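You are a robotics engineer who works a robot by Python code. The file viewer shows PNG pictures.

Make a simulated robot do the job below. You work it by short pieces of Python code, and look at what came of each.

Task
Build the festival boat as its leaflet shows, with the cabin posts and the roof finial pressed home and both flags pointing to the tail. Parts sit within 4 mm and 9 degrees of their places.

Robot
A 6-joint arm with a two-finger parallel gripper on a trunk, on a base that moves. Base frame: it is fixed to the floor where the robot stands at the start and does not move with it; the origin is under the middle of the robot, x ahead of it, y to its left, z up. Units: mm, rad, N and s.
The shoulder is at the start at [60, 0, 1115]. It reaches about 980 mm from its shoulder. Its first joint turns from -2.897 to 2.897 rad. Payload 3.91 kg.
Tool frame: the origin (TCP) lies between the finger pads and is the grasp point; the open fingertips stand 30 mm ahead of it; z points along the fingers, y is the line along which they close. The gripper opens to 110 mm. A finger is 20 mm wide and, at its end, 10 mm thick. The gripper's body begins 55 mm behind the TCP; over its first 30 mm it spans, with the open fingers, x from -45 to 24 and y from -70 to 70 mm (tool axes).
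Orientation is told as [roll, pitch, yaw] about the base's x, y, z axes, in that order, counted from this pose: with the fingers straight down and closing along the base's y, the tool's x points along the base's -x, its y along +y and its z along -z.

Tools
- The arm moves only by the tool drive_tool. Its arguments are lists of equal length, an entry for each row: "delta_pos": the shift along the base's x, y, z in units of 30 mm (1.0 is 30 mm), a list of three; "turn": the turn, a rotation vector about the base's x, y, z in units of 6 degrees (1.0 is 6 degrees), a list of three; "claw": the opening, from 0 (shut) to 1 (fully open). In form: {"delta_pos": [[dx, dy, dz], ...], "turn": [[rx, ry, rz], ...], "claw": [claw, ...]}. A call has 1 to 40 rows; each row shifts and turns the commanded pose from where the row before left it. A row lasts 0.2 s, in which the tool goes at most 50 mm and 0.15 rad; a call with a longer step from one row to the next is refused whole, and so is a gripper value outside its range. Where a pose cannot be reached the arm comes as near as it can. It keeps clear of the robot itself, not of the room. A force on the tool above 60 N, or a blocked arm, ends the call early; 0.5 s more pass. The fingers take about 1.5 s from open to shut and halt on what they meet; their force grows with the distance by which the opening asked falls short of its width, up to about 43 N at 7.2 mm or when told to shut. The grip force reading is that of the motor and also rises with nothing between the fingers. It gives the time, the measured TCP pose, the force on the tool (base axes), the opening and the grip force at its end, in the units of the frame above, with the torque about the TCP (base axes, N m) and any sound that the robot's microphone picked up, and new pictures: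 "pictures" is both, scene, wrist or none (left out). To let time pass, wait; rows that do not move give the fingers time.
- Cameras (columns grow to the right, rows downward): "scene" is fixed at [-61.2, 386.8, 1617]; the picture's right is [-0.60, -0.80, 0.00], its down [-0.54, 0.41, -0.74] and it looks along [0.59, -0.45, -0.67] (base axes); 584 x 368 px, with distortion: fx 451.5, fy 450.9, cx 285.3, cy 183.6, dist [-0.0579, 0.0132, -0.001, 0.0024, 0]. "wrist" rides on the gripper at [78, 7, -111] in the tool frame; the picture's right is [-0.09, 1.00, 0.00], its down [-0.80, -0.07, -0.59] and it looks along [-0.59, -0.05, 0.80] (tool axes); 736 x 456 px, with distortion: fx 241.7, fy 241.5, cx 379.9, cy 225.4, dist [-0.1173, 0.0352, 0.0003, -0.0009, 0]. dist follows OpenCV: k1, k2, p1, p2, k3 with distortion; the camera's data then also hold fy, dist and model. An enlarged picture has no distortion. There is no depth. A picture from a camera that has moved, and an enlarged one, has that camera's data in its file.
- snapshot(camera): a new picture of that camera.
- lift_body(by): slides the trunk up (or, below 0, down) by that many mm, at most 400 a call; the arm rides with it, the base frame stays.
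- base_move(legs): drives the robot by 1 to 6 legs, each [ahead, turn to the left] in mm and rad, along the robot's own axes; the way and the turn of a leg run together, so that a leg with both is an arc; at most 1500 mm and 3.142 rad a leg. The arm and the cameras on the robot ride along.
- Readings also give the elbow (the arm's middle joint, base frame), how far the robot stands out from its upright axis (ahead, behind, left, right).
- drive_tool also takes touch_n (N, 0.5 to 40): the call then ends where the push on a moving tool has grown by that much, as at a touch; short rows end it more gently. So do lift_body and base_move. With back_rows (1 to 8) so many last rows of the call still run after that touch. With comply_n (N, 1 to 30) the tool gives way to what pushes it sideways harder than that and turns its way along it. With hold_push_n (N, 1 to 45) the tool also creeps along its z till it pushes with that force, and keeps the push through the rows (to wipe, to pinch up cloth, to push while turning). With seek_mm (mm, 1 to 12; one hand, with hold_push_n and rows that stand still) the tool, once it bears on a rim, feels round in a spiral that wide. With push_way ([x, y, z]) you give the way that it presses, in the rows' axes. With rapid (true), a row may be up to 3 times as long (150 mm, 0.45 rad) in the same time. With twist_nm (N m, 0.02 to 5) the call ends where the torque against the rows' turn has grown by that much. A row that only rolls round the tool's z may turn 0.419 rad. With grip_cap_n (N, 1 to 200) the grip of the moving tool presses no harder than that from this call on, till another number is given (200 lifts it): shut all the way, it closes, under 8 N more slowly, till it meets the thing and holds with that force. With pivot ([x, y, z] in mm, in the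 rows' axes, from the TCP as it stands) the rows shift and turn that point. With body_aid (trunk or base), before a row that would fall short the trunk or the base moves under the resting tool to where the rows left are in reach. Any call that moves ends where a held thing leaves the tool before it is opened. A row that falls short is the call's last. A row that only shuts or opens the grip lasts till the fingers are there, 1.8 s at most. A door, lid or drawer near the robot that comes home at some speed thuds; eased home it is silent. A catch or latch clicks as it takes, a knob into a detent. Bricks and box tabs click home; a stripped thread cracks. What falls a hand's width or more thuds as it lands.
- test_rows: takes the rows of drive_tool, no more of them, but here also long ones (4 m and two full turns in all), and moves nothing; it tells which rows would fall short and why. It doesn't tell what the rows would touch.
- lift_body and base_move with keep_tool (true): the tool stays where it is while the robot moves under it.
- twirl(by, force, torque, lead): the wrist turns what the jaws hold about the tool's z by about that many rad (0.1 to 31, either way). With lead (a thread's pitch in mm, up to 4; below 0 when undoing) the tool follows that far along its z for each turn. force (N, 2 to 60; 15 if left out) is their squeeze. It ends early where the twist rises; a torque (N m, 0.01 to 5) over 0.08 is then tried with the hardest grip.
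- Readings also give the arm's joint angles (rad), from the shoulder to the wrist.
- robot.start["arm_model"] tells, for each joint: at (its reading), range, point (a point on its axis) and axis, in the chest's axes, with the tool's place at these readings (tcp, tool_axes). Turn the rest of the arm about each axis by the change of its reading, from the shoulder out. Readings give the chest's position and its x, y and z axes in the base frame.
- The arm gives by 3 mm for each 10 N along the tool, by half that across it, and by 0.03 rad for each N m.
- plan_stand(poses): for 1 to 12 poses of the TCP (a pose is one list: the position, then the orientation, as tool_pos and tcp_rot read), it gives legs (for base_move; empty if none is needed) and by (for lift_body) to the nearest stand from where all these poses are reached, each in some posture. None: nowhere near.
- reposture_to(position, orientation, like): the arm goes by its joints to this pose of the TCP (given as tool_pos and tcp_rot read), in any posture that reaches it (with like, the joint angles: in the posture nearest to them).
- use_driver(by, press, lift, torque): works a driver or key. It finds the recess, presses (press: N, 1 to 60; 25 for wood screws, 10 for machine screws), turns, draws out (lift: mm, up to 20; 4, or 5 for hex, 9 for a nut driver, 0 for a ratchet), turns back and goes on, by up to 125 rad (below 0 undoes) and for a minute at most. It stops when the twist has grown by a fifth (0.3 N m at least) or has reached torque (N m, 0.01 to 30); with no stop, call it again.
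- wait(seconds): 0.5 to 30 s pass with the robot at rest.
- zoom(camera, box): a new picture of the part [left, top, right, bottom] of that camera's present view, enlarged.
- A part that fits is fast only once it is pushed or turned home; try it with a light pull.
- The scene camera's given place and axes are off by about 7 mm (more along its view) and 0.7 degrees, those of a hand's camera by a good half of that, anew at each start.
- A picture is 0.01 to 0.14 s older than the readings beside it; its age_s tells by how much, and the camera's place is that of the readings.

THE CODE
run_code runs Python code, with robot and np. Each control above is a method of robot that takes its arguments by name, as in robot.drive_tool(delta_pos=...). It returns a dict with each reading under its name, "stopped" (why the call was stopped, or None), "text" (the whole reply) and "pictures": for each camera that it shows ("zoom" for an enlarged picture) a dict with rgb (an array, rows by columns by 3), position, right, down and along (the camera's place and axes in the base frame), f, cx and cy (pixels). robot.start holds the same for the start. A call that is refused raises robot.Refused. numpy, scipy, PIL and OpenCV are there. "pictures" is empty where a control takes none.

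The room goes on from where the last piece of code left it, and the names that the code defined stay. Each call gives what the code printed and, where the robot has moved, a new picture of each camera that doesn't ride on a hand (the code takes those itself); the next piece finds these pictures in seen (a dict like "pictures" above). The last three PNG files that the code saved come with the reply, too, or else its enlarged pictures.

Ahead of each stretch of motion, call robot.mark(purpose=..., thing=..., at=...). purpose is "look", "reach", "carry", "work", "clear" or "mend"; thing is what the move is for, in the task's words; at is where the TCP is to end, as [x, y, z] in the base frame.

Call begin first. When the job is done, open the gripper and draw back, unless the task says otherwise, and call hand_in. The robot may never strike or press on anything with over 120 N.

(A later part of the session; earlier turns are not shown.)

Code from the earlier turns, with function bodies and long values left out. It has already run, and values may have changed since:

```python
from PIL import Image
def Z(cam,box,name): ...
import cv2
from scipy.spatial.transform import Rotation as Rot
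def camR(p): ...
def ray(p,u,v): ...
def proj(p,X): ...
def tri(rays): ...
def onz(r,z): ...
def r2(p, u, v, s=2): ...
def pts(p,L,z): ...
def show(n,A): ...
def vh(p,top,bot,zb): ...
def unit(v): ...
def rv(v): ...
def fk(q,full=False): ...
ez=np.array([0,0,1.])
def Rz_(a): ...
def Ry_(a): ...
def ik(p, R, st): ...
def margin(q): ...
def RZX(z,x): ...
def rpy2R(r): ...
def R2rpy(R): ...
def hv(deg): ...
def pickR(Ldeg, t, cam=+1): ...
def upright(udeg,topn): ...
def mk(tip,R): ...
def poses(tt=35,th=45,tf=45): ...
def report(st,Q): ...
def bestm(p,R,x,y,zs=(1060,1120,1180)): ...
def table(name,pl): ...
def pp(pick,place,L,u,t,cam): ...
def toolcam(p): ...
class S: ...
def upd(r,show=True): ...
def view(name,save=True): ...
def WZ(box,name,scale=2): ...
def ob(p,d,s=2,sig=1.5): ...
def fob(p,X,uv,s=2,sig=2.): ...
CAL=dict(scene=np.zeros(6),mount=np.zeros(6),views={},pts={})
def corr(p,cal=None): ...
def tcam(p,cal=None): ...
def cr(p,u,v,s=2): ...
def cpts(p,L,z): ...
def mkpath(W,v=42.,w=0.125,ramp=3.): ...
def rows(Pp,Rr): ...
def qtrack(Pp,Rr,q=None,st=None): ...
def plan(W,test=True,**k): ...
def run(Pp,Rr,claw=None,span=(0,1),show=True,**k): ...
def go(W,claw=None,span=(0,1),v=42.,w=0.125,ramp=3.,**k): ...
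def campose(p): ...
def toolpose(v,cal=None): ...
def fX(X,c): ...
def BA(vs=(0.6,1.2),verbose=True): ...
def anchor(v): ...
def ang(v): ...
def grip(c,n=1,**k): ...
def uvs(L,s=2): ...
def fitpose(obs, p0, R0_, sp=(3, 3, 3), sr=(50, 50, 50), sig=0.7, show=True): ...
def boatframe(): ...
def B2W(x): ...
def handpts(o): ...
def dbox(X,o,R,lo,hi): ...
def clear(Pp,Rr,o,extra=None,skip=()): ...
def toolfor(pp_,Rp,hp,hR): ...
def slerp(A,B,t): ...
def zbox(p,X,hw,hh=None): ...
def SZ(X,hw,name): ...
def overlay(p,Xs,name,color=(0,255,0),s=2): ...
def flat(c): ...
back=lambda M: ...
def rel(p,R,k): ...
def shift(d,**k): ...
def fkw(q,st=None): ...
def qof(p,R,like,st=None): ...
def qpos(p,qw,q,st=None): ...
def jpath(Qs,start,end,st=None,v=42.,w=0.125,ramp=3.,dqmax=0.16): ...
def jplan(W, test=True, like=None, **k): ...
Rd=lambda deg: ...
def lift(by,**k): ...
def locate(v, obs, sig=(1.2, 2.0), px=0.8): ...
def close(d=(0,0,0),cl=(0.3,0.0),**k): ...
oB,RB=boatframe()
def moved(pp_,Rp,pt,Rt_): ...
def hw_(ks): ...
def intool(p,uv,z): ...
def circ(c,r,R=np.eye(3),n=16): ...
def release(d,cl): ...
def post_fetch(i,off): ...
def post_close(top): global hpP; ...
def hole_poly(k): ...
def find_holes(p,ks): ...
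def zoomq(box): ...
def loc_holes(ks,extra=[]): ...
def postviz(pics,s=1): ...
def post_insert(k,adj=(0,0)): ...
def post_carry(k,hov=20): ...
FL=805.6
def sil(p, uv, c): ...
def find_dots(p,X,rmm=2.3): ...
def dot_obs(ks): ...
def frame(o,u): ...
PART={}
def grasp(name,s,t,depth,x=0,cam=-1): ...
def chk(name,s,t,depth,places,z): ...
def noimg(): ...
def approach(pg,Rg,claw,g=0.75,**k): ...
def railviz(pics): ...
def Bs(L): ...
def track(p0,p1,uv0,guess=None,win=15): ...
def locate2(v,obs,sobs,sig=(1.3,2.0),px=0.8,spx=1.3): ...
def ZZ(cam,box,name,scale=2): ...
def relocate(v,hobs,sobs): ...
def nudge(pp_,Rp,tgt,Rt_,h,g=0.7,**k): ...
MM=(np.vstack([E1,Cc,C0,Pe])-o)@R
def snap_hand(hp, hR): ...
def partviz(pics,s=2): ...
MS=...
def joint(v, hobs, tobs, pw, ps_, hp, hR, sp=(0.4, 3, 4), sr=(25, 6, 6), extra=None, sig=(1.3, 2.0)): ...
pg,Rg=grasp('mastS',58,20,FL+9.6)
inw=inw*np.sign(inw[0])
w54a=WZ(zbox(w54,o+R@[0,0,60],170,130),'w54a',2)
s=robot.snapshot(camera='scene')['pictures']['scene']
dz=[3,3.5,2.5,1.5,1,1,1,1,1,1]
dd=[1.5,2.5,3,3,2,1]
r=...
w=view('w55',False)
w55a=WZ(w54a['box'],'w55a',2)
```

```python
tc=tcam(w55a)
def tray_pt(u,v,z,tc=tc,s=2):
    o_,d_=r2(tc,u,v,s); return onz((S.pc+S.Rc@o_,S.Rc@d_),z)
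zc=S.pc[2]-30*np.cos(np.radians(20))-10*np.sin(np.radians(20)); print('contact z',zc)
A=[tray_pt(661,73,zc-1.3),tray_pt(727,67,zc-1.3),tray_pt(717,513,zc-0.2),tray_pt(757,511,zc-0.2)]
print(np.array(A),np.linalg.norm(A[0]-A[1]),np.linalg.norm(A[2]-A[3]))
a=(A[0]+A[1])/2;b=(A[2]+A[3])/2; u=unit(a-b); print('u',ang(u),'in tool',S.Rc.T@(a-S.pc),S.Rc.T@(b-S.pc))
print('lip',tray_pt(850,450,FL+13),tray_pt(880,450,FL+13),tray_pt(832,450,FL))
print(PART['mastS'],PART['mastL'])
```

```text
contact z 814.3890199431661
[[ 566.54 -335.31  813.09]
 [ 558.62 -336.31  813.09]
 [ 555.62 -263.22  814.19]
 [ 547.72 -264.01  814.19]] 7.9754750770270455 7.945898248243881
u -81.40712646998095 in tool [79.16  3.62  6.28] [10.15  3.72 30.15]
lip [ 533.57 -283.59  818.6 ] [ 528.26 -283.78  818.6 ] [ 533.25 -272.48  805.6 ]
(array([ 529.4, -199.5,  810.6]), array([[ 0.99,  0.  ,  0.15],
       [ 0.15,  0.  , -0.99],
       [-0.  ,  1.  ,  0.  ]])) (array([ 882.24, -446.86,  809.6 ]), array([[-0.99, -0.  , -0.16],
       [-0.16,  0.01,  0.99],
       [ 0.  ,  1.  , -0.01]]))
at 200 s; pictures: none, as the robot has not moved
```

```python
o=a-141*u; o[2]=810.6; Rm=np.stack([np.cross(ez,u),ez,u],1); print(np.linalg.det(Rm),o); PART['mastS']=(o,Rm)
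p0=S.pc.copy(); yv=S.Rc[:,1].copy(); yv[2]=0
robot.mark(purpose='reach',thing='short mast',at=[float(x) for x in p0+2.8*yv+[0,0,-7.8]])
D=[np.array([0,0,3.0]),2.8*yv+[0,0,0.3],np.zeros(3),np.array([0,0,-4.]),np.array([0,0,-4.]),np.array([0,0,-2.]),np.array([0,0,-1.1])]
r=robot.drive_tool(delta_pos=[(d/30).tolist() for d in D],turn=[[0,0,0]]*len(D),claw=[0,0.145,0.145,0.145,0.145,0.145,0.145],touch_n=4); upd(r); S.claw=0.145
S.pc=p0+sum(D) if not r['stopped'] else S.p.copy()
w=view('w56',False); w56a=WZ(w54a['box'],'w56a',2)
```

```text
0.9997730776863372 [ 541.51 -196.41  810.6 ]
t 201.2 stop: None p [552.7, -264.7, 835.4] rot [-0.002, -0.348, 1.72] F [-0.7, 0.0, 0.8] M [-0.01, 0.01, 0.02] open 15.9 gf 0.0 q [1.049, 0.67, 0.0, 2.079, 0.267, 0.714, -2.843] chest [220.2, 10.8, 1065.8]
w56 cam in tool [  77.73    6.7  -112.14] drot [-0.31 -0.84 -1.65]
at 201 s; pictures: scene, w56a.png
```

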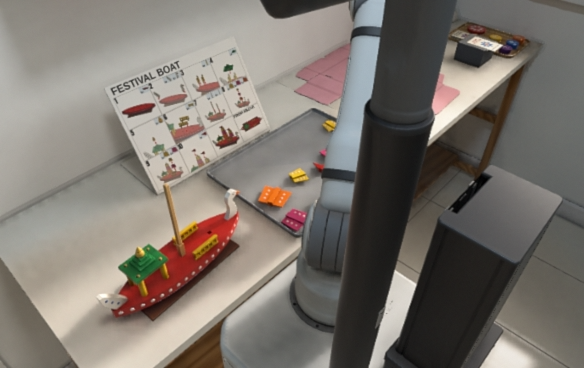

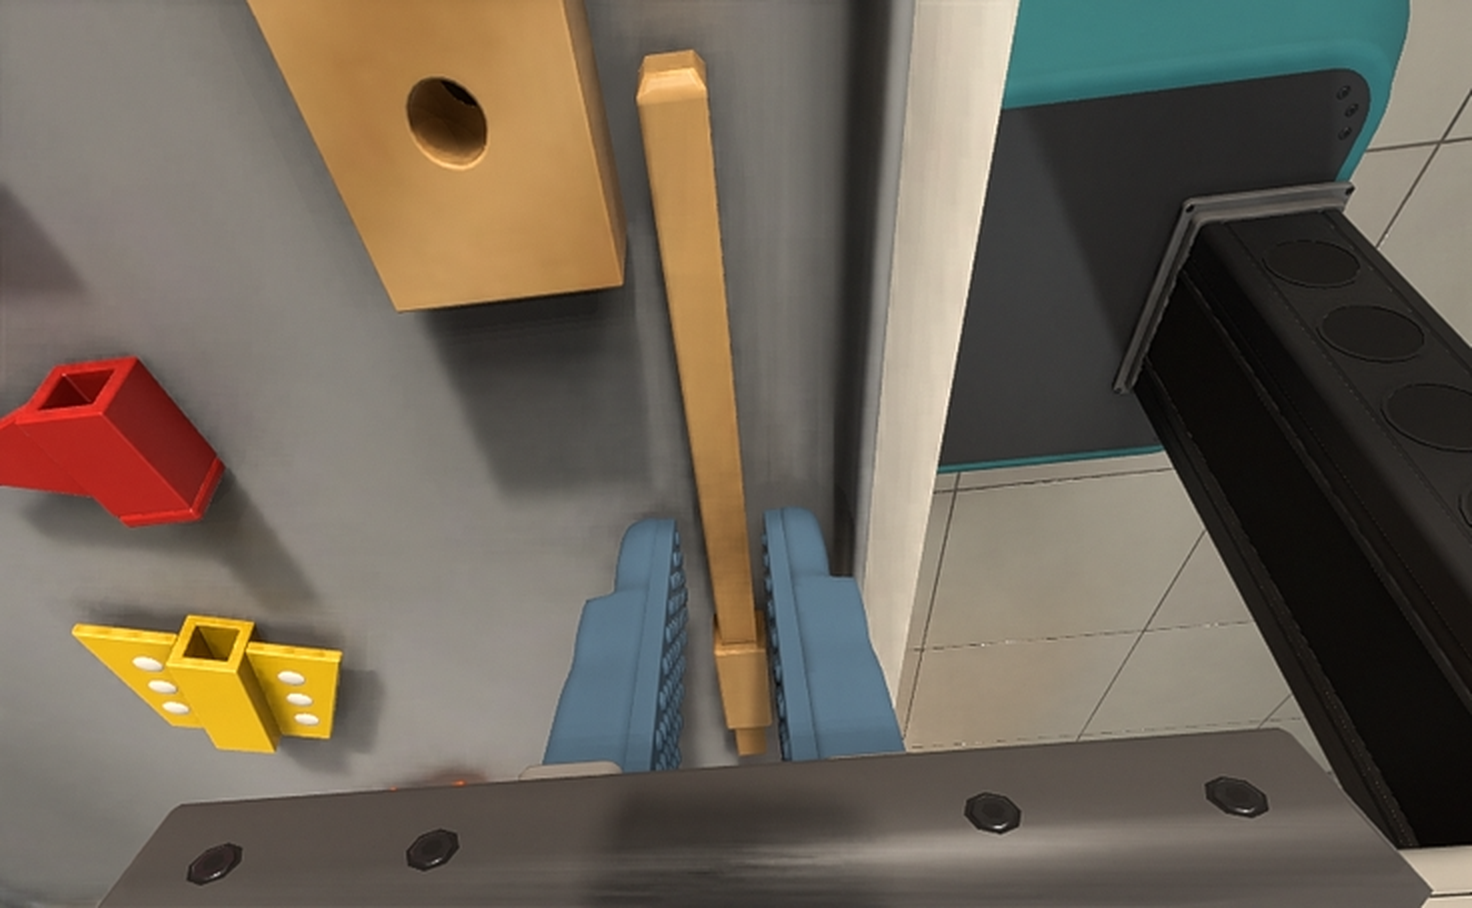

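```python
r=close(0.6*yv,(0.08,0.0))
w=view('w57',False); w57a=WZ(w54a['box'],'w57a',2)
o,R=PART['mastS']; hp,hR=snap_hand(S.Rc.T@(o-S.pc),S.Rc.T@R); print(hp,hR)
w57b=WZ(zbox(w,o+R@[0,0,20],40),'w57b',2)
MSS=np.vstack([MM,[[3.95,3.95,141],[-3.95,3.95,141]]])
def tviz(p,M,name,s=2):
    im=np.array(Image.fromarray(p['rgb']).resize((p['rgb'].shape[1]*s,p['rgb'].shape[0]*s),Image.LANCZOS)); U=(proj(tcam(p),np.array(M)@hR.T+hp)+.5)*s-.5
    for u_,v_ in U:
        if abs(u_)<5e3 and abs(v_)<5e3: cv2.drawMarker(im,(int(round(u_)),int(round(v_))),(0,255,0),cv2.MARKER_CROSS,9,1)
    Image.fromarray(im).save(name+'.png'); print(np.round(U).astype(int).tolist())
tviz(w57a,MSS,'w57a'); tviz(w57b,MM,'w57b')
```

```text
t 202.4 stop: None p [551.9, -263.2, 836.0] rot [-0.002, -0.348, 1.72] F [-0.3, -0.4, -0.1] M [0.02, -0.03, -0.01] open 7.0 gf 43.1 q [1.051, 0.67, 0.0, 2.08, 0.267, 0.712, -2.845] chest [220.1, 10.8, 1065.8]
w57 cam in tool [  78.42    6.46 -111.54] drot [-0.07 -2.1  -1.53]
[-55.18   0.    49.38] [[ 0.   -0.33  0.95]
 [-1.   -0.    0.  ]
 [ 0.   -0.95 -0.33]]
[[714, 638], [749, 635], [707, 649], [759, 644], [720, 724], [765, 721], [732, 753], [761, 751], [630, 102], [698, 94]]
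[[608, 292], [789, 278], [571, 349], [841, 326], [641, 738], [870, 722], [702, 885], [849, 875]]
at 202 s; pictures: scene, w57a.png, w57b.png
```

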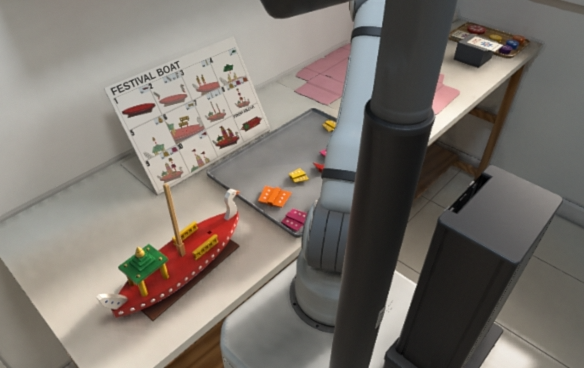

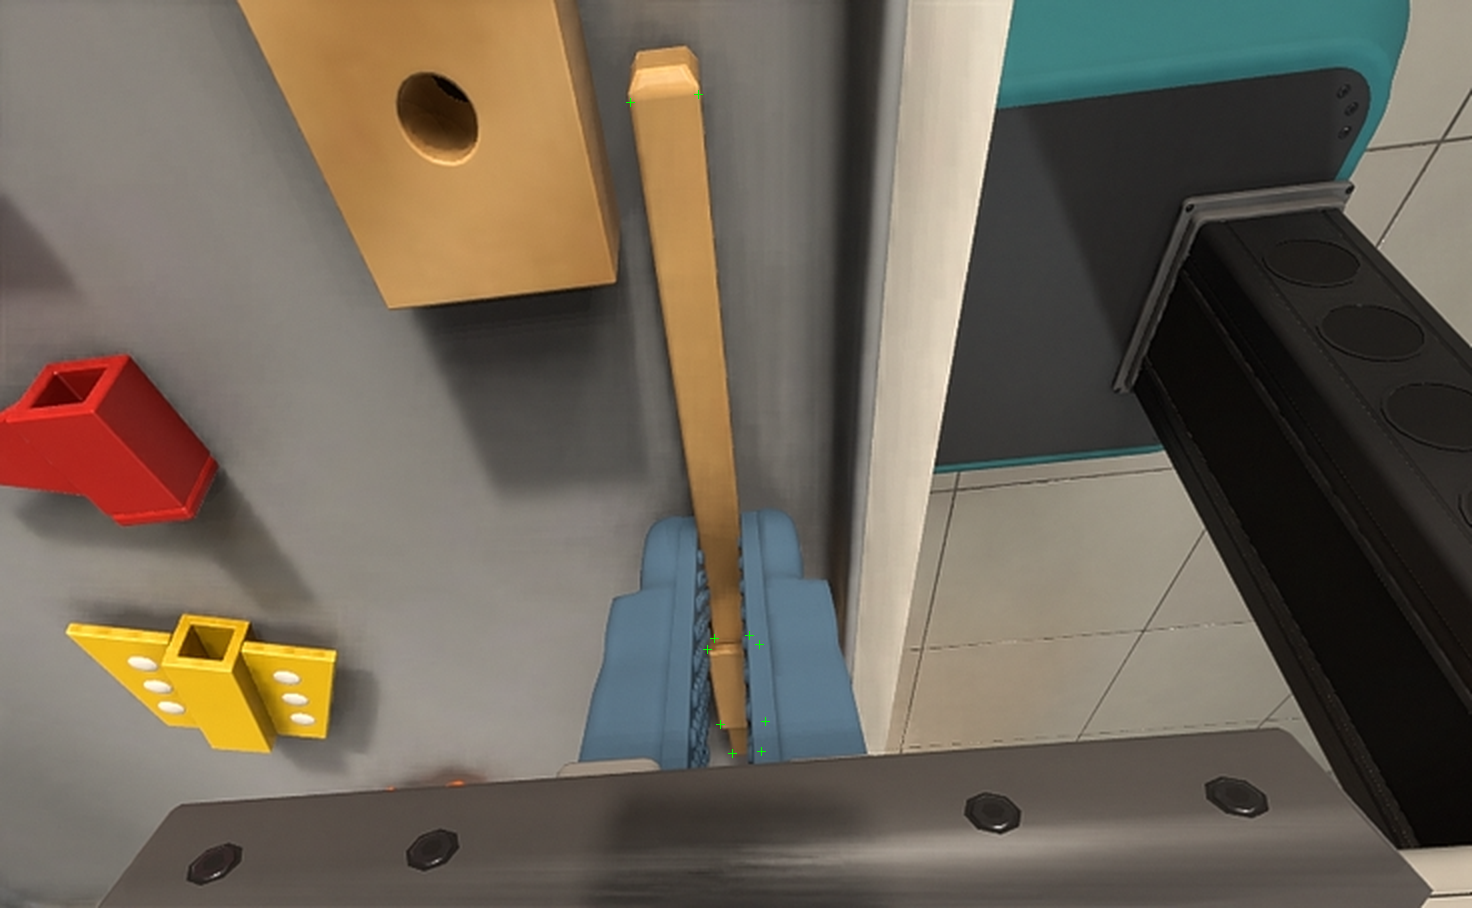

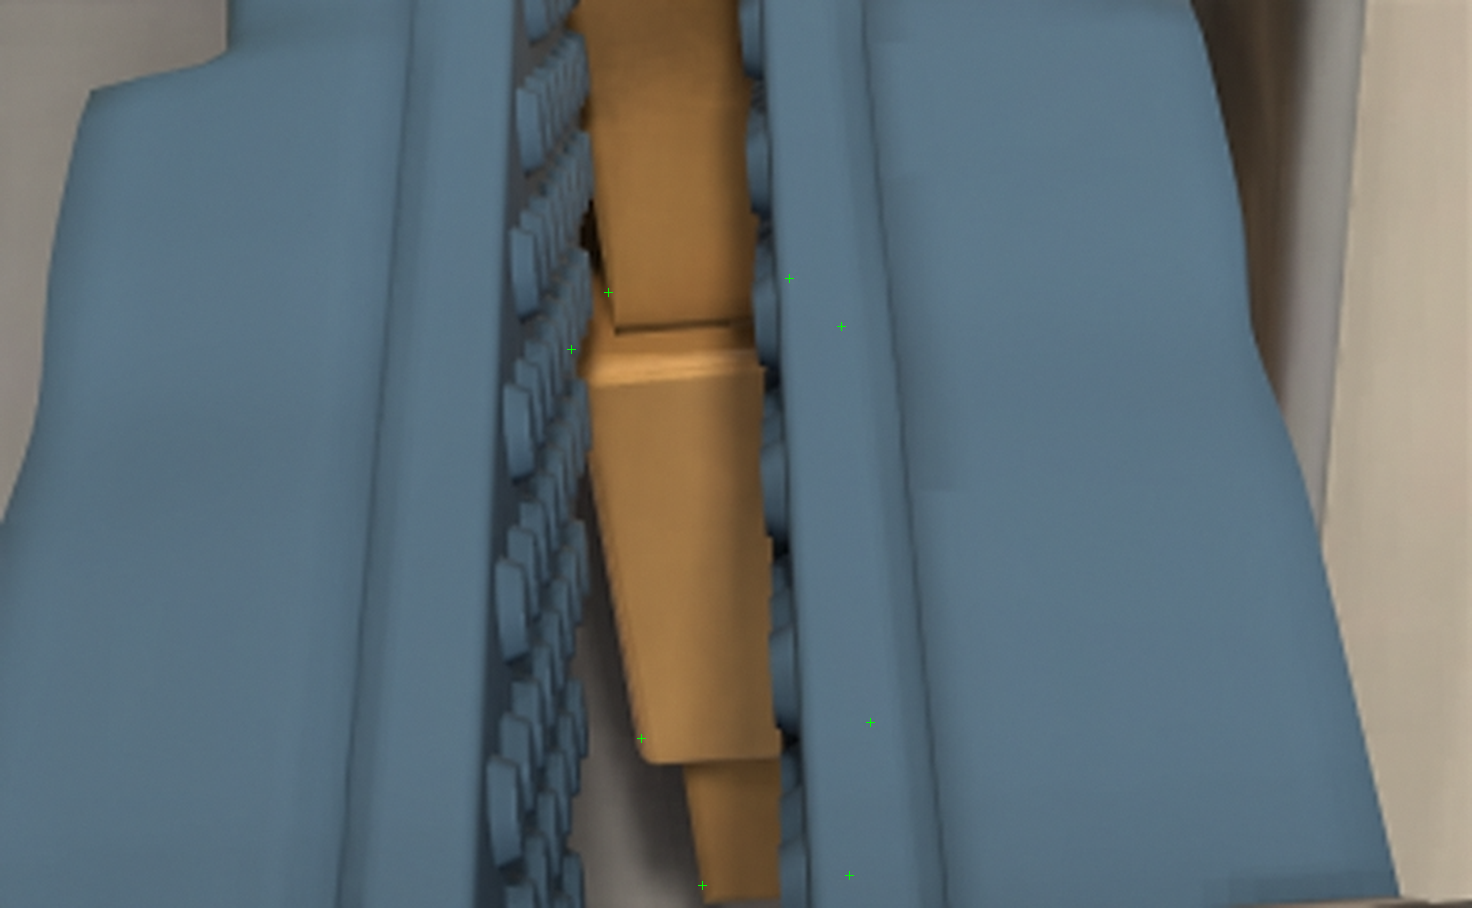

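```python
# lying tilt: tip lower by 1.85 mm over 106 mm
hR0=hR@rv(np.array([0.0175,0,0])); print('tip y',(hR.T@hR0)@[0,0,100]); hp0=hp+hR@[0,1.0,0]
ob=[(tcam(w57b),MM[[0,2,4,6]],uvs([(616,332),(590,388),(645,762),(705,903)]))]
best=None
for zt in (139,140,141,142,143,144):
    print(zt); a_,A_=fitpose(ob+[(tcam(w57a),[[3.95,3.95,zt],[-3.95,3.95,zt]],uvs([(629,99),(701,92)]))],hp0,hR0,sp=(0.4,1.0,4),sr=(10,5,10),sig=1.5)
    if zt==142: best=(a_,A_)
```

```text
tip y [ 0.   -1.75 99.98]
139
fit d [ -0.58   3.42   4.78 -45.09  -2.28   7.49] sd [0.09 0.23 0.38 4.11 1.58 9.74] res px [  1.6  -5.9 -11.   -3.1   3.2   3.8   3.5   3.2   2.3   3.9   3.9   2.2]
140
fit d [ -0.49   2.55   3.35 -41.06  -2.25   6.45] sd [0.09 0.23 0.38 4.14 1.59 9.75] res px [  1.8  -5.  -10.5  -2.7   3.2   3.2   3.2   2.9   2.5   3.2   3.1   1.7]
141
fit d [ -0.4    1.68   1.92 -37.06  -2.21   5.43] sd [0.1  0.23 0.39 4.18 1.59 9.75] res px [  2.   -4.  -10.   -2.3   3.2   2.7   2.9   2.7   2.7   2.6   2.3   1.2]
142
fit d [ -0.31   0.82   0.5  -33.08  -2.16   4.42] sd [0.1  0.24 0.39 4.21 1.6  9.76] res px [ 2.2 -3.  -9.4 -2.   3.2  2.1  2.6  2.5  2.9  1.9  1.6  0.7]
143
fit d [ -0.22  -0.05  -0.92 -29.13  -2.11   3.42] sd [0.1  0.24 0.39 4.24 1.61 9.76] res px [ 2.3 -2.1 -8.9 -1.6  3.2  1.6  2.2  2.3  3.1  1.3  0.8  0.1]
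144
fit d [ -0.14  -0.91  -2.34 -25.21  -2.05   2.44] sd [0.1  0.24 0.39 4.28 1.61 9.77] res px [ 2.5 -1.1 -8.5 -1.1  3.2  1.   1.9  2.   3.3  0.6  0.1 -0.4]
at 202 s; pictures: none, as the robot has not moved
```

```python
hp,hR=fitpose(ob+[(tcam(w57a),[[3.95,3.95,143],[-3.95,3.95,143]],uvs([(629,99),(701,92)]))],hp0,hR0,sp=(0.4,1.0,4),sr=(6,5,10),sig=2.5)
tgt=B2W([83,0,0])
pH,RH=toolfor(tgt+[0,0,27.5],RB,hp,hR)
mastpts=np.array([(x,y,z) for x in(-6,6) for y in(-6,6) for z in(-20,0,35,70,100,145)])
W=[(S.pc+[0,0,45],S.Rc),(np.array([610,-150,1000.]),0.35),(pH+[25,-25,55],0.9),(pH+[0,0,25],RH),(pH,RH)]
Pp,Rr,Q_=jplan(W,like=(1,np.array([0,1,0,2,0.1,1.7,0.1])))
clear(Pp,Rr,8,extra=mastpts@hR.T+hp)
print(np.round(Pp[::2]));print(Q_[::3])
```

```text
fit d [ -0.17  -0.46  -2.01 -13.25  -1.37   1.66] sd [0.14 0.35 0.51 4.74 2.47 9.87] res px [ 1.8 -6.2 -9.3 -6.   3.3  4.3  2.6  9.3  4.   2.4 -0.2  1.5]
rows 25 min margin 0.16 min|q6| 0.71 end q [-0.1   0.84  0.    1.73  0.01  1.81  0.01]
every row is in reach
close: {('finger', 'table'): (0.6, 0), ('part', 'table'): (-3.6, 0), ('part', 'railF'): (23.1, 25), ('part', 'railN'): (22.2, 24), ('part', 'deck'): (7.5, 25)}
[[ 552. -264.  838.]
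 [ 553. -265.  866.]
 [ 561. -246.  931.]
 [ 584. -212.  967.]
 [ 604. -172.  991.]
 [ 616. -129. 1007.]
 [ 636.  -83. 1018.]
 [ 656.  -33. 1023.]
 [ 667.   17. 1021.]
 [ 664.   58. 1013.]
 [ 652.   88. 1003.]
 [ 635.  107.  989.]
 [ 627.  112.  955.]]
[[ 1.05  0.66  0.    2.09  0.27  0.71 -2.85]
 [ 1.05  0.53  0.    2.09  0.23  0.85 -2.77]
 [ 0.89  0.39  0.    2.07  0.19  1.03 -2.3 ]
 [ 0.71  0.35  0.    2.04  0.16  1.17 -1.83]
 [ 0.5   0.38  0.    1.96  0.12  1.35 -1.36]
 [ 0.27  0.48  0.    1.84  0.09  1.52 -0.9 ]
 [ 0.08  0.59  0.    1.76  0.05  1.67 -0.5 ]
 [-0.04  0.69  0.    1.74  0.03  1.79 -0.16]
 [-0.1   0.83  0.    1.74  0.01  1.83  0.01]]
at 202 s; pictures: scene
```

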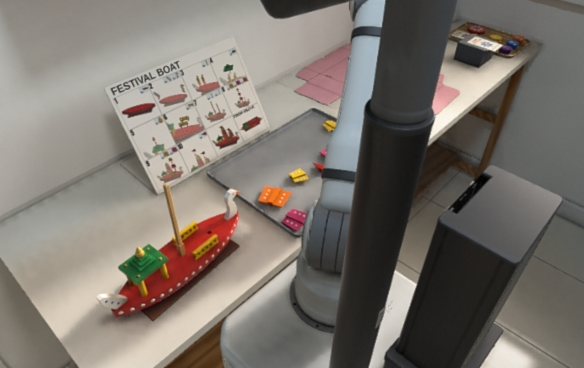

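```python
robot.mark(purpose='carry',thing='short mast',at=[float(x) for x in pH-[0,0,27.5]])
r=run(Pp,Rr)
w=view('w58',False); anchor('w58')
w58a=WZ(zbox(w,tgt+[0,0,10],130),'w58a',2); s58=SZ(tgt+[0,0,40],45,'s58')
pM,RM=partviz([(w58a,'w58a',MM),(s58,'s58',MS)])
print([k for k in CAL['pts']])
```

```text
t 207.8 stop: None p [627.6, 112.9, 944.8] rot [0.004, 1.243, 0.24] F [-0.3, 0.2, 0.5] M [-0.01, -0.02, -0.01] open 7.0 gf 43.0 q [-0.093, 0.846, 0.0, 1.73, 0.01, 1.806, 0.005] chest [220.4, 10.9, 1065.8]
  >> ["joints allow a turn about the tool's z of: [2.967, -2.967]"]
  read-cmd [ 0.45  0.61 -3.1 ] [-0.3   0.84 -4.32]
w58 cam in tool [  77.41    5.68 -112.15] drot [ 0.15 -0.25 -0.15]
part [ 0.68  1.82 24.21] [-0.04  0.   -0.26]
['blk', 'blk0', 'blk2', 'blk3', 'eye', 'f1tip', 'f2tip', 'fin', 'h1', 'h11', 'h13', 'h14', 'h2', 'h3', 'h8', 'h9', 'hs', 'k1', 'k2', 'k3', 'k4', 'k5', 'k6', 'm1', 'm2', 'o1', 'o2', 'o3', 'o4', 'o5', 'o6', 'pA', 'pB', 'pC', 'pD', 'q1', 'q2', 'q3', 'q4', 'q5', 'q6', 'r1', 'r2', 'r3', 'r4', 'rfA', 'rfA0', 'rfB', 'rfC', 'rfD', 'rfa', 'rfb', 'rfc', 'tA', 'tB', 'tD', 'tE', 'tH', 'td1', 'td2', 'td3', 'ts1', 'ts2', 'ts3', 'ts4', 'y1', 'y2', 'y3', 'y4', 'y5', 'y6', 'z1', 'z2', 'z3', 'z4', 'z5', 'z6']
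at 208 s; pictures: scene, w58a.png, s58.png
```

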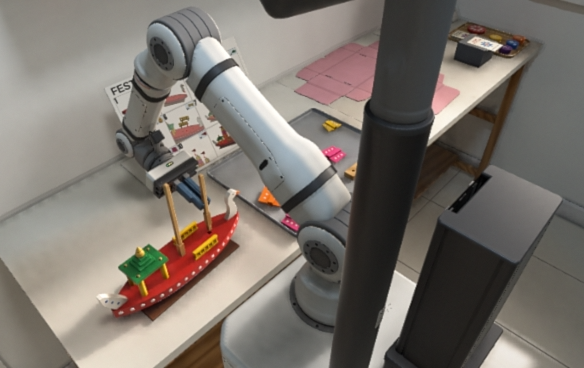

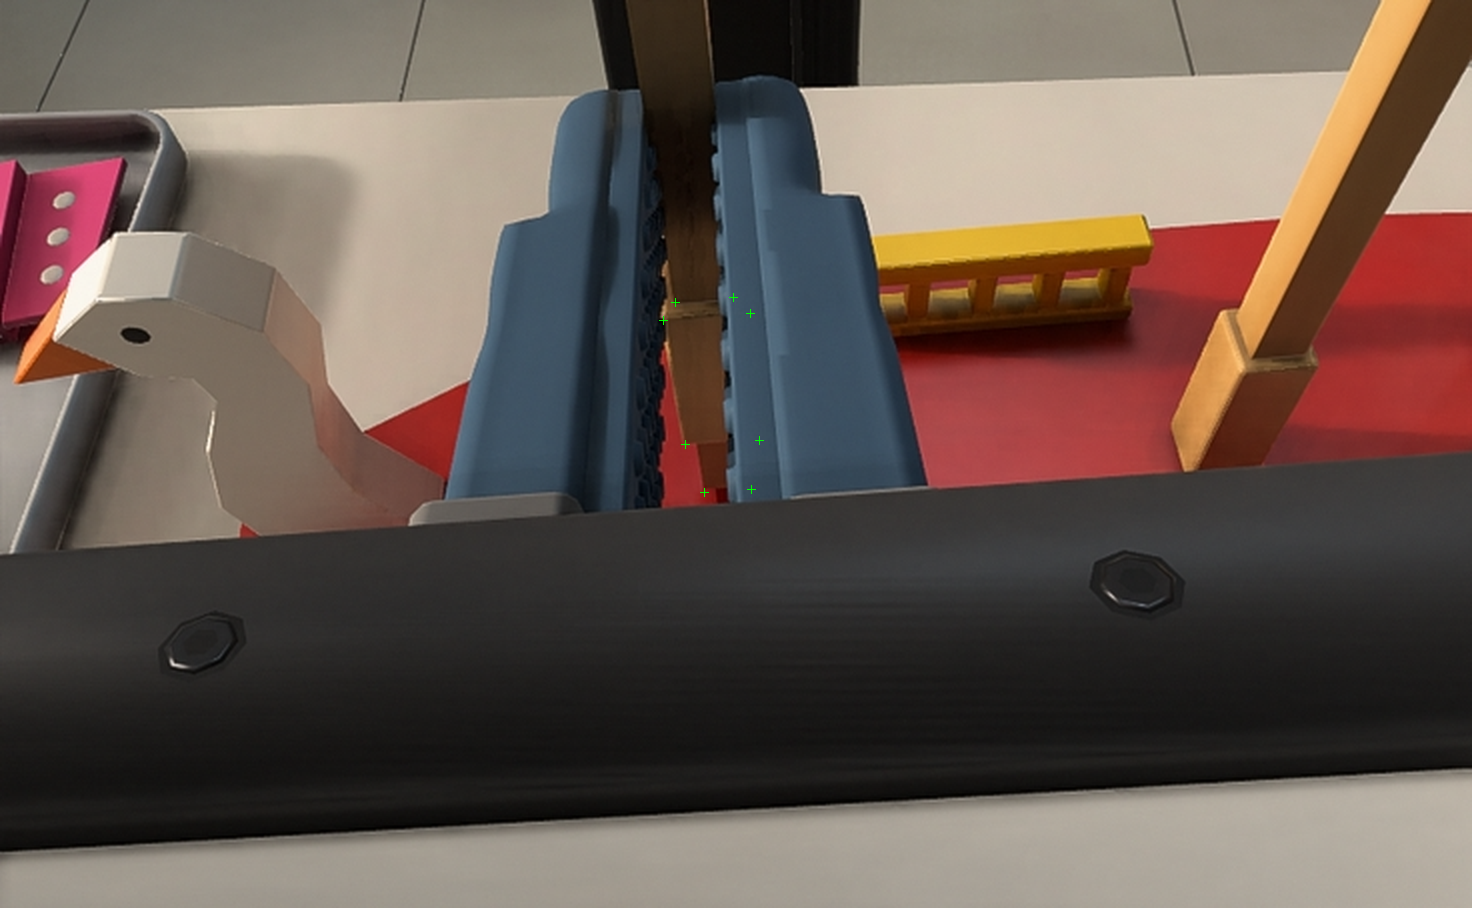

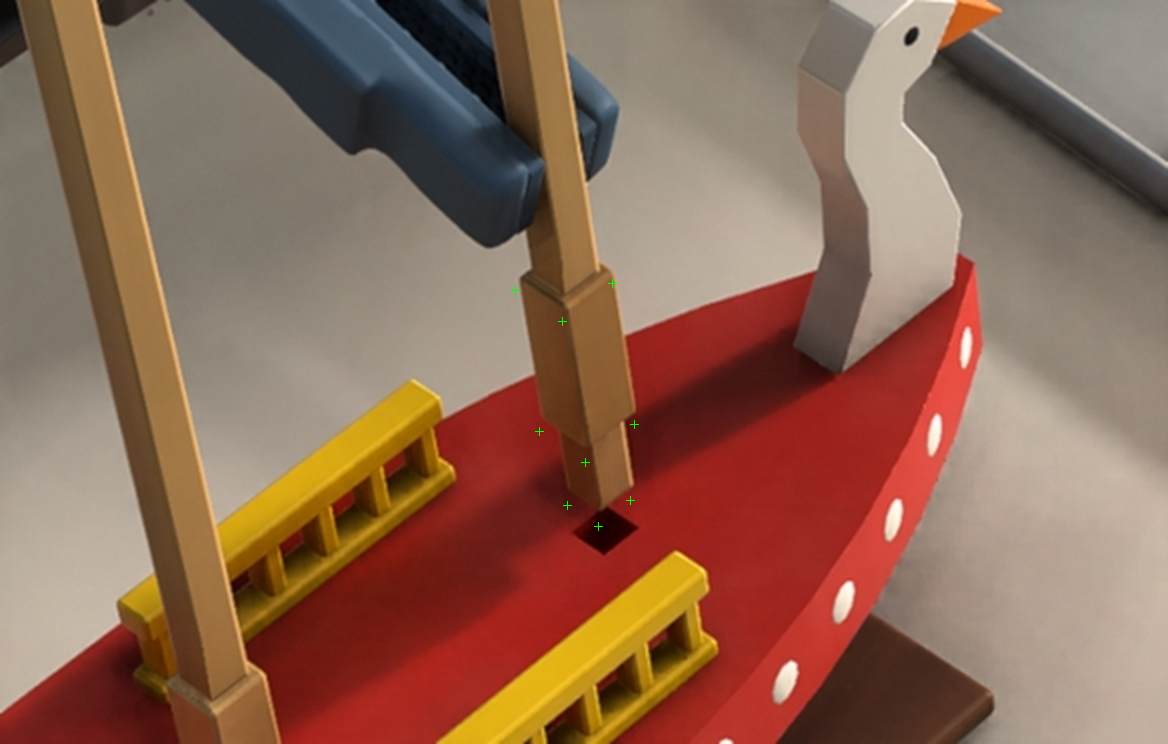

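```python
s58t=SZ(tgt+[0,0,165],22,'s58t'); s58b=SZ(tgt+[0,0,14],18,'s58b')
MT=np.array([[-3.95,-3.95,143],[3.95,-3.95,143],[-3.95,3.95,143]])
overlay(s58t,[MT@RM.T+pM],'s58t'); overlay(s58b,[Bs([(83+x,y,0) for x in(-4.15,4.15) for y in(-4.15,4.15)])],'s58b')
w58c=WZ(zbox(w,B2W([0,0,20]),60),'w58c',2)
overlay(w58c,[Bs([(5.8,-5.8,0),(5.8,5.8,0),(5.8,-5.8,35),(5.8,5.8,35),(-5.8,5.8,35),(7,-37,21),(7,-29,21)])],'w58c')
print((CAL['pts']['eye']-oB)@RB)
```

```text
[463.45  47.53 -33.89]
at 208 s; pictures: s58t.png, s58b.png, w58c.png
```

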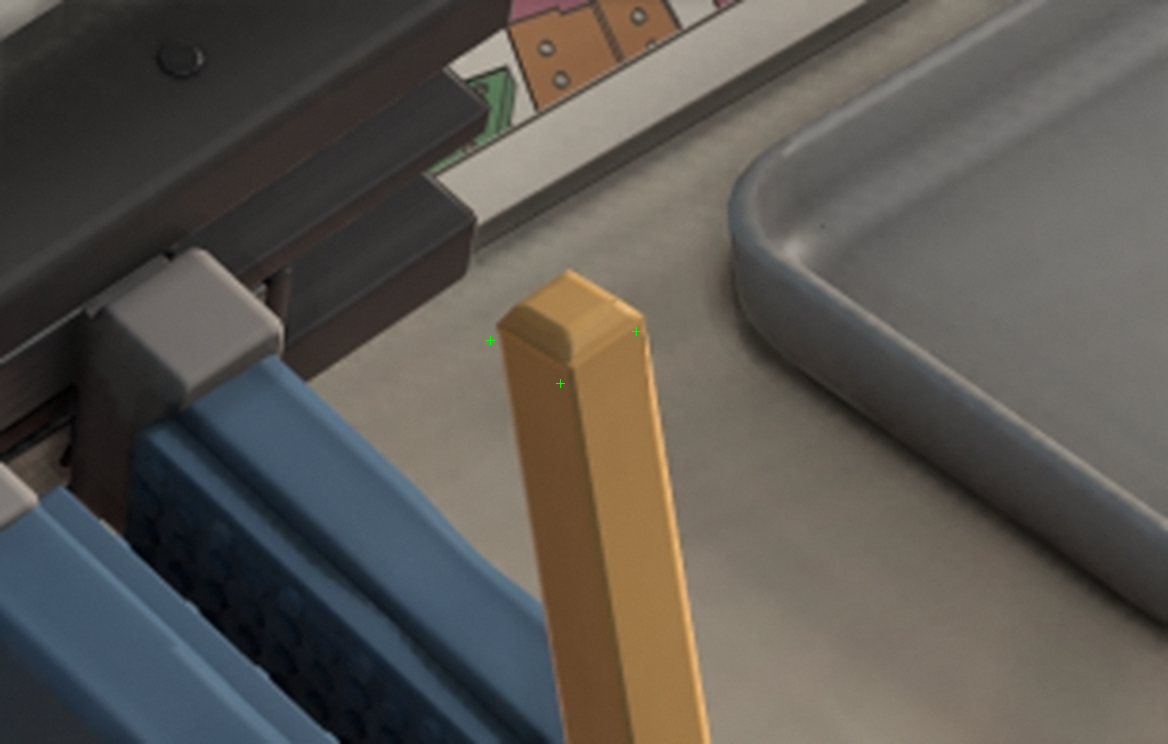

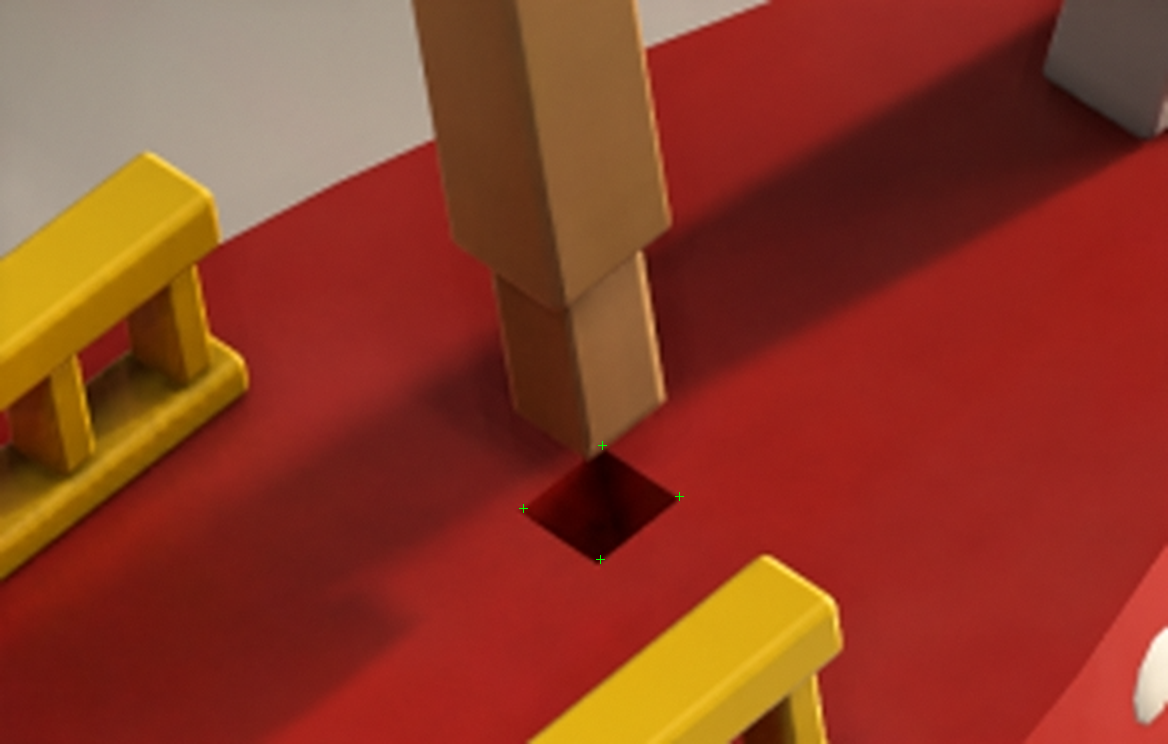

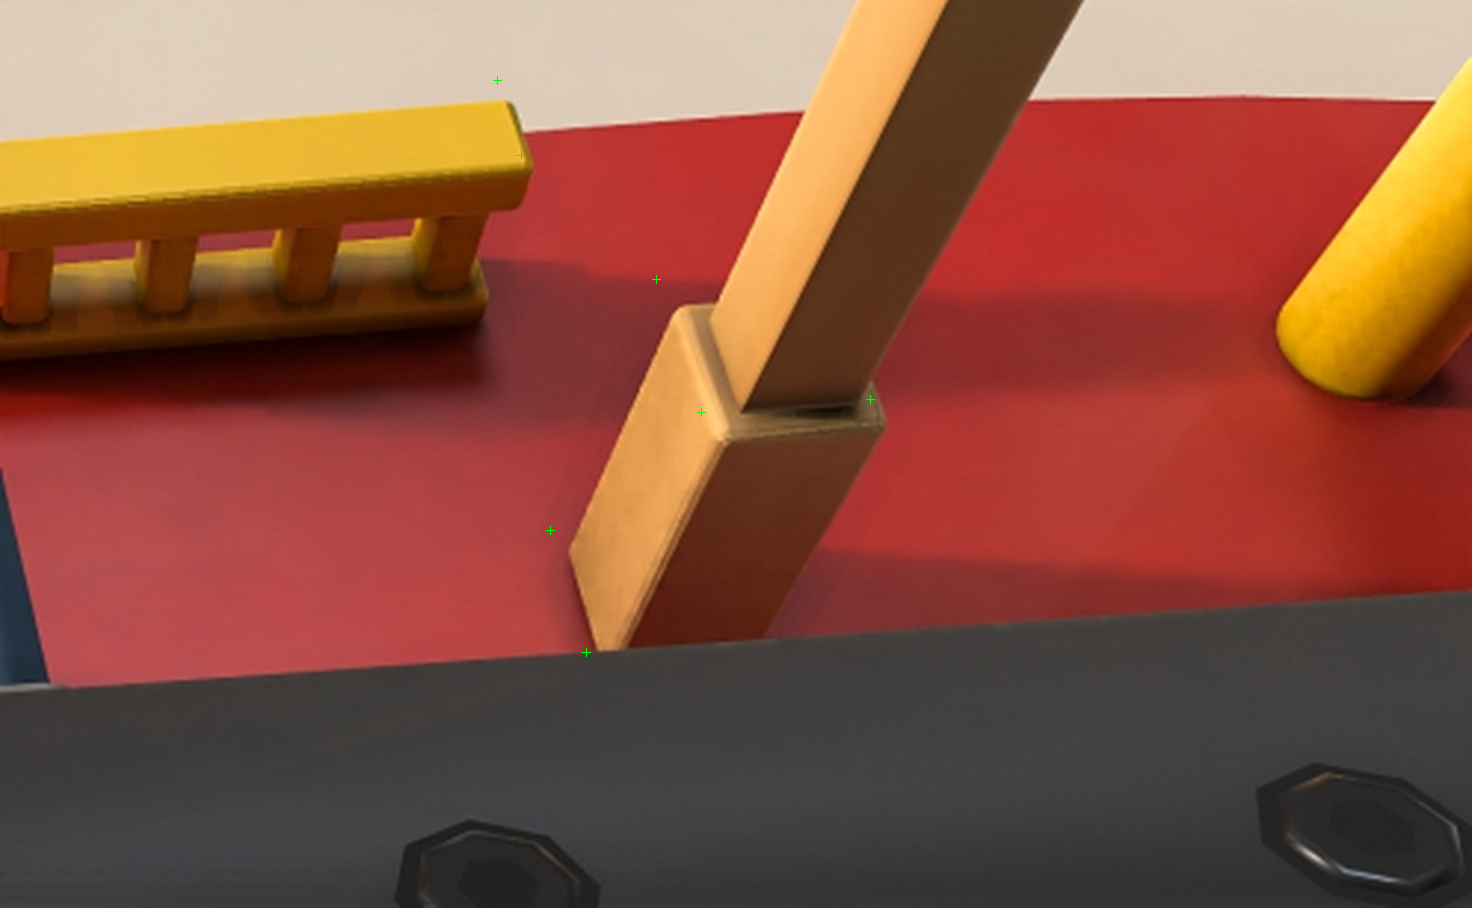

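```python
print([ (k,np.round((proj(corr(w58a),CAL['pts'][k])[0]+.5)*2-.5)) for k in ['k1','k2','k3','k4','k5','k6']])
hobs=[(w58c,Bs([(5.7,-5.7,0),(5.7,-5.7,35),(5.7,5.7,35),(-5.7,5.7,35),(3.95,3.95,35.2)]),uvs([(570,552),(679,307),(724,437),(886,425),(745,412)])),
      (w58c,Bs([(7,-36.5,21),(7,-29.5,21)]),uvs([(512,101),(533,168)]))]
kd={}
for uv in [(63,200),(58,236),(52,274)]:
    k=min(['k1','k2','k3','k4','k5','k6'],key=lambda k:np.linalg.norm((proj(corr(w58a),CAL['pts'][k])[0]+.5)*2-.5-uv)); kd[k]=uv
print(kd)
hobs.append((w58a,np.array([CAL['pts'][k] for k in kd]),uvs(list(kd.values()))))
sh=np.array([1.2,4.5])
w58m=ZZ('wrist',w57b['box'],'w58m.png'); w58m['view']='w58'; w58n=ZZ('wrist',w57a['box'],'w58n.png'); w58n['view']='w58'
tviz(w58m,MM,'w58m'); tviz(w58n,[[3.95,3.95,143],[-3.95,3.95,143]],'w58n')
```

```text
[('k1', array([-79., 218.])), ('k2', array([-88., 254.])), ('k3', array([-97., 293.])), ('k4', array([ 62., 193.])), ('k5', array([ 56., 229.])), ('k6', array([ 50., 267.]))]
{'k4': (63, 200), 'k5': (58, 236), 'k6': (52, 274)}
[[618, 326], [798, 312], [581, 382], [849, 359], [648, 766], [876, 751], [708, 912], [854, 902]]
[[633, 101], [701, 93]]
at 208 s; pictures: w58m.png, w58n.png
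```

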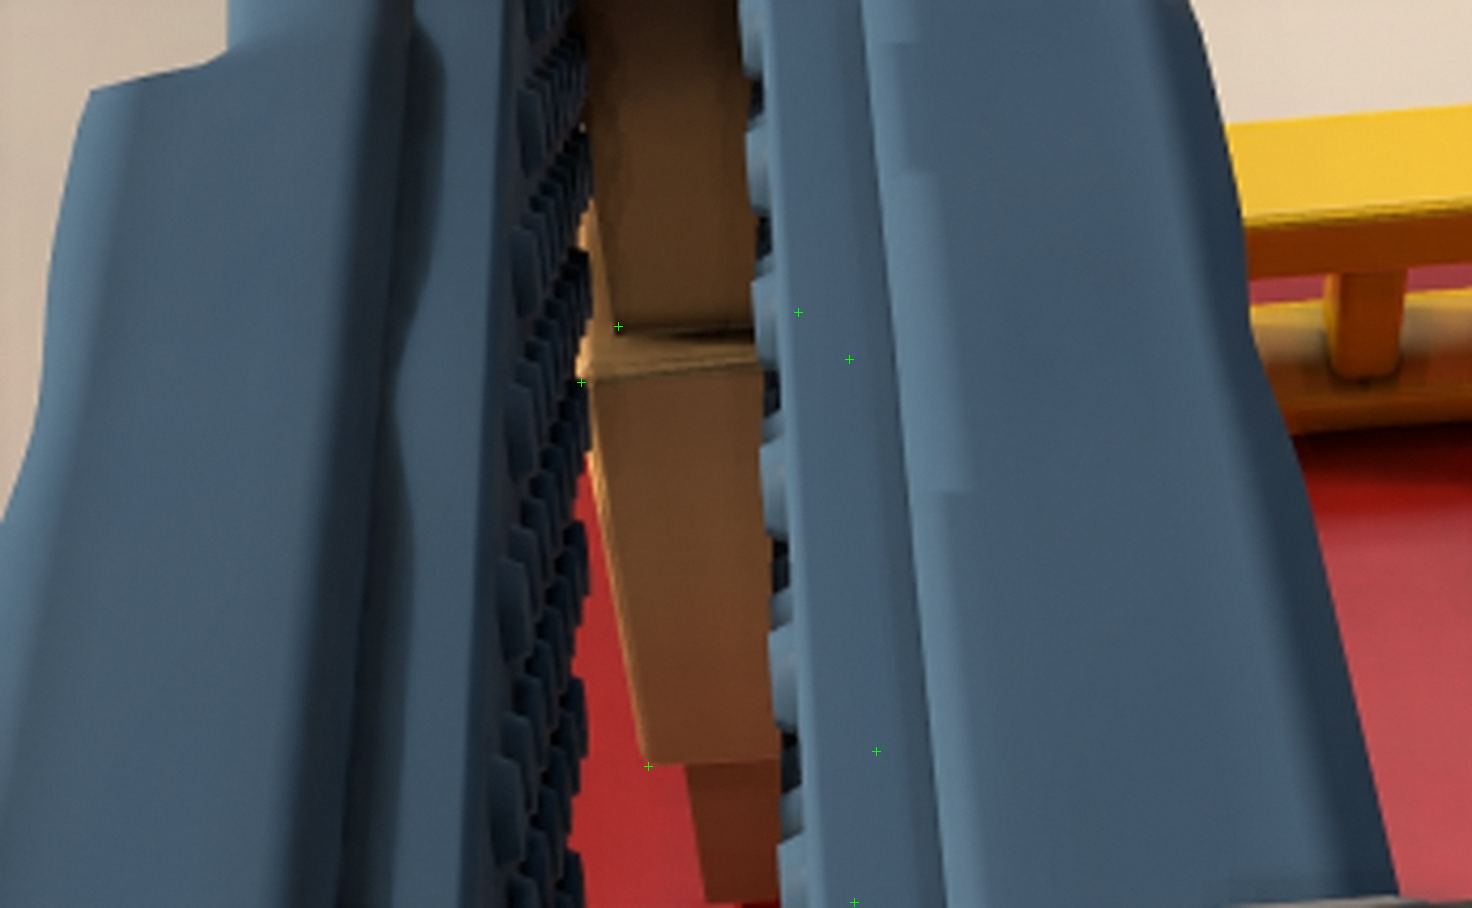

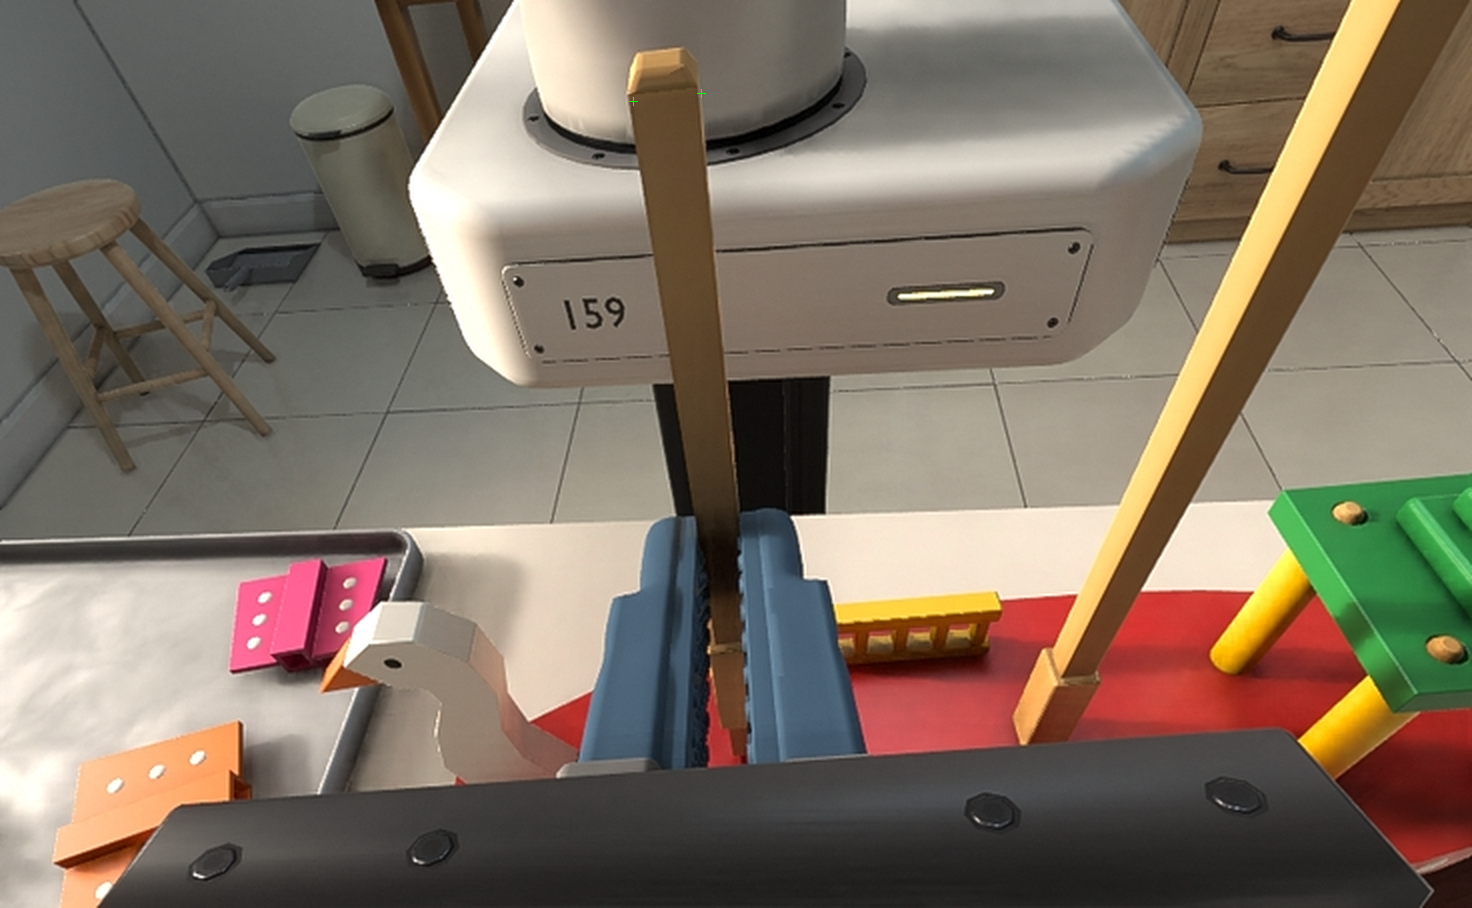

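```python
def near(p,ks,L,s=2):
    out={}
    for uv in L:
        k=min(ks,key=lambda k:np.linalg.norm((proj(corr(p),CAL['pts'][k])[0]+.5)*s-.5-uv)); out[k]=uv
    print({k:np.round((proj(corr(p),CAL['pts'][k])[0]+.5)*s-.5-v).tolist() for k,v in out.items()})
    return (p,np.array([CAL['pts'][k] for k in out]),uvs(list(out.values()),s))
ks=[c+str(i) for c in 'ko' for i in range(1,7)]
hobs=hobs[:2]+[near(w58n,ks,[(264,598),(259,620),(254,643),(349,583),(346,605),(342,627),(115,786),(156,772),(197,758)])]
hp1,hR1=hp.copy(),hR.copy()
for zt in (141,142,143):
    pw=[(w58m,MM[[0,4,6]],uvs([(616,333),(647,762),(706,903)])),(w58n,np.array([[3.95,3.95,zt],[-3.95,3.95,zt]]),uvs([(629,98),(700,91)]))]
    ps_=[(s58b,MS[3:],uvs(np.array([(566,312),(672,222),(453,238),(592,460),(666,399),(516,408)])-sh)),(s58,MS[:3],uvs(np.array([(566,308),(612,272),(521,277)])-sh*.4)),
         (s58t,np.array([[-3.95,-3.95,zt],[3.95,-3.95,zt],[-3.95,3.95,zt]]),uvs(np.array([(571,369),(645,320),(497,328)])-sh*.8))]
    hp,hR=joint('w58',hobs,[],pw,ps_,hp1,hR1,sr=(20,6,10)); pM,RM=partviz([]); print('peg tip',(pM+RM@[0,0,-20]-tgt)@RB)
noimg()
```

```text
{'k1': [0.0, -4.0], 'k2': [0.0, -4.0], 'k3': [-0.0, -4.0], 'k4': [-0.0, -4.0], 'k5': [-1.0, -4.0], 'k6': [-0.0, -4.0], 'o1': [0.0, -4.0], 'o2': [1.0, -5.0], 'o3': [1.0, -4.0]}
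view [-1.4  -2.45  1.03  2.93 -1.75 -0.72] hand [-0.1   1.63  3.25 -8.41  1.    4.62 -0.87] rms 1.17 [-1.2 -0.  -0.7 -1.3 -0.6 -0.3  1.9 -0.8 -1.7  0.1  1.6  1.8  1.6  1.2  0.2 -0.4 -0.  -0.4 -0.1 -0.   0.1 -0.3 -0.2 -0.4  0.1  0.1  0.1  0.4  0.4  0.3  0.6
  0.3 -0.7 -6.2 -0.2  0.4  0.4  2.4  0.4  0.4 -0.  -0.2 -1.9 -1.   1.1 -0.4 -0.3  0.  -0.3  0.6  0.2  1.2  1.1  2.2 -0.1 -1.   1.4 -1.6 -1.  -0.7 -0.8  0.4
 -0.3 -0.6  0.5  0.2]
part [ 1.55  1.34 27.78] [-0.35  0.11 -0.07]
peg tip [1.51 1.22 7.78]
view [-2.03 -2.57  0.55  3.53 -3.7  -0.59] hand [ -0.11   1.46   2.6  -12.87   1.22  -0.69  -2.29] rms 1.05 [-1.6 -0.4 -0.8 -1.1 -0.8 -0.3  1.3 -0.8 -1.9  0.1  1.4  2.1  1.3  1.4  0.2 -0.6  0.  -0.5 -0.  -0.2  0.1 -0.5 -0.2 -0.5  0.2 -0.   0.3  0.3  0.6  0.2  0.8
  0.2 -0.3 -2.6  0.1  1.8  0.7  2.9  0.  -0.3 -0.3 -0.8 -1.7 -1.1  1.5 -0.3  0.1 -0.1  0.1  0.8  0.8  1.6  1.6  2.3 -0.1 -1.2  1.5 -1.7 -0.9 -1.  -1.1  0.4
 -0.4 -0.4  0.5  0.2]
part [ 1.74  1.45 27.55] [-0.56  0.22 -0.43]
peg tip [1.66 1.26 7.55]
view [-2.56 -2.56  0.14  3.61 -5.31 -0.36] hand [ -0.13   1.26   2.09 -15.93   1.1   -5.99  -3.6 ] rms 1.18 [-2.  -0.7 -1.  -1.  -1.  -0.5  0.8 -0.9 -2.2 -0.   1.1  2.4  1.1  1.7  0.3 -0.7  0.1 -0.6  0.1 -0.3  0.2 -0.5 -0.  -0.6  0.3 -0.1  0.4  0.2  0.8  0.   1.
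  0.   0.2 -0.5  0.3  2.4  0.9  2.9 -0.3 -2.  -0.4 -2.5 -1.5 -1.1  1.9 -0.1  0.6 -0.3  0.4  1.   1.3  1.9  2.2  2.4 -0.1 -1.4  1.6 -1.8 -0.8 -1.2 -1.3  0.3
 -0.4 -0.3  0.5  0.1]
part [ 1.89  1.5  27.39] [-0.72  0.3  -0.77]
peg tip [1.78 1.25 7.39]
at 208 s; pictures: n.png
```

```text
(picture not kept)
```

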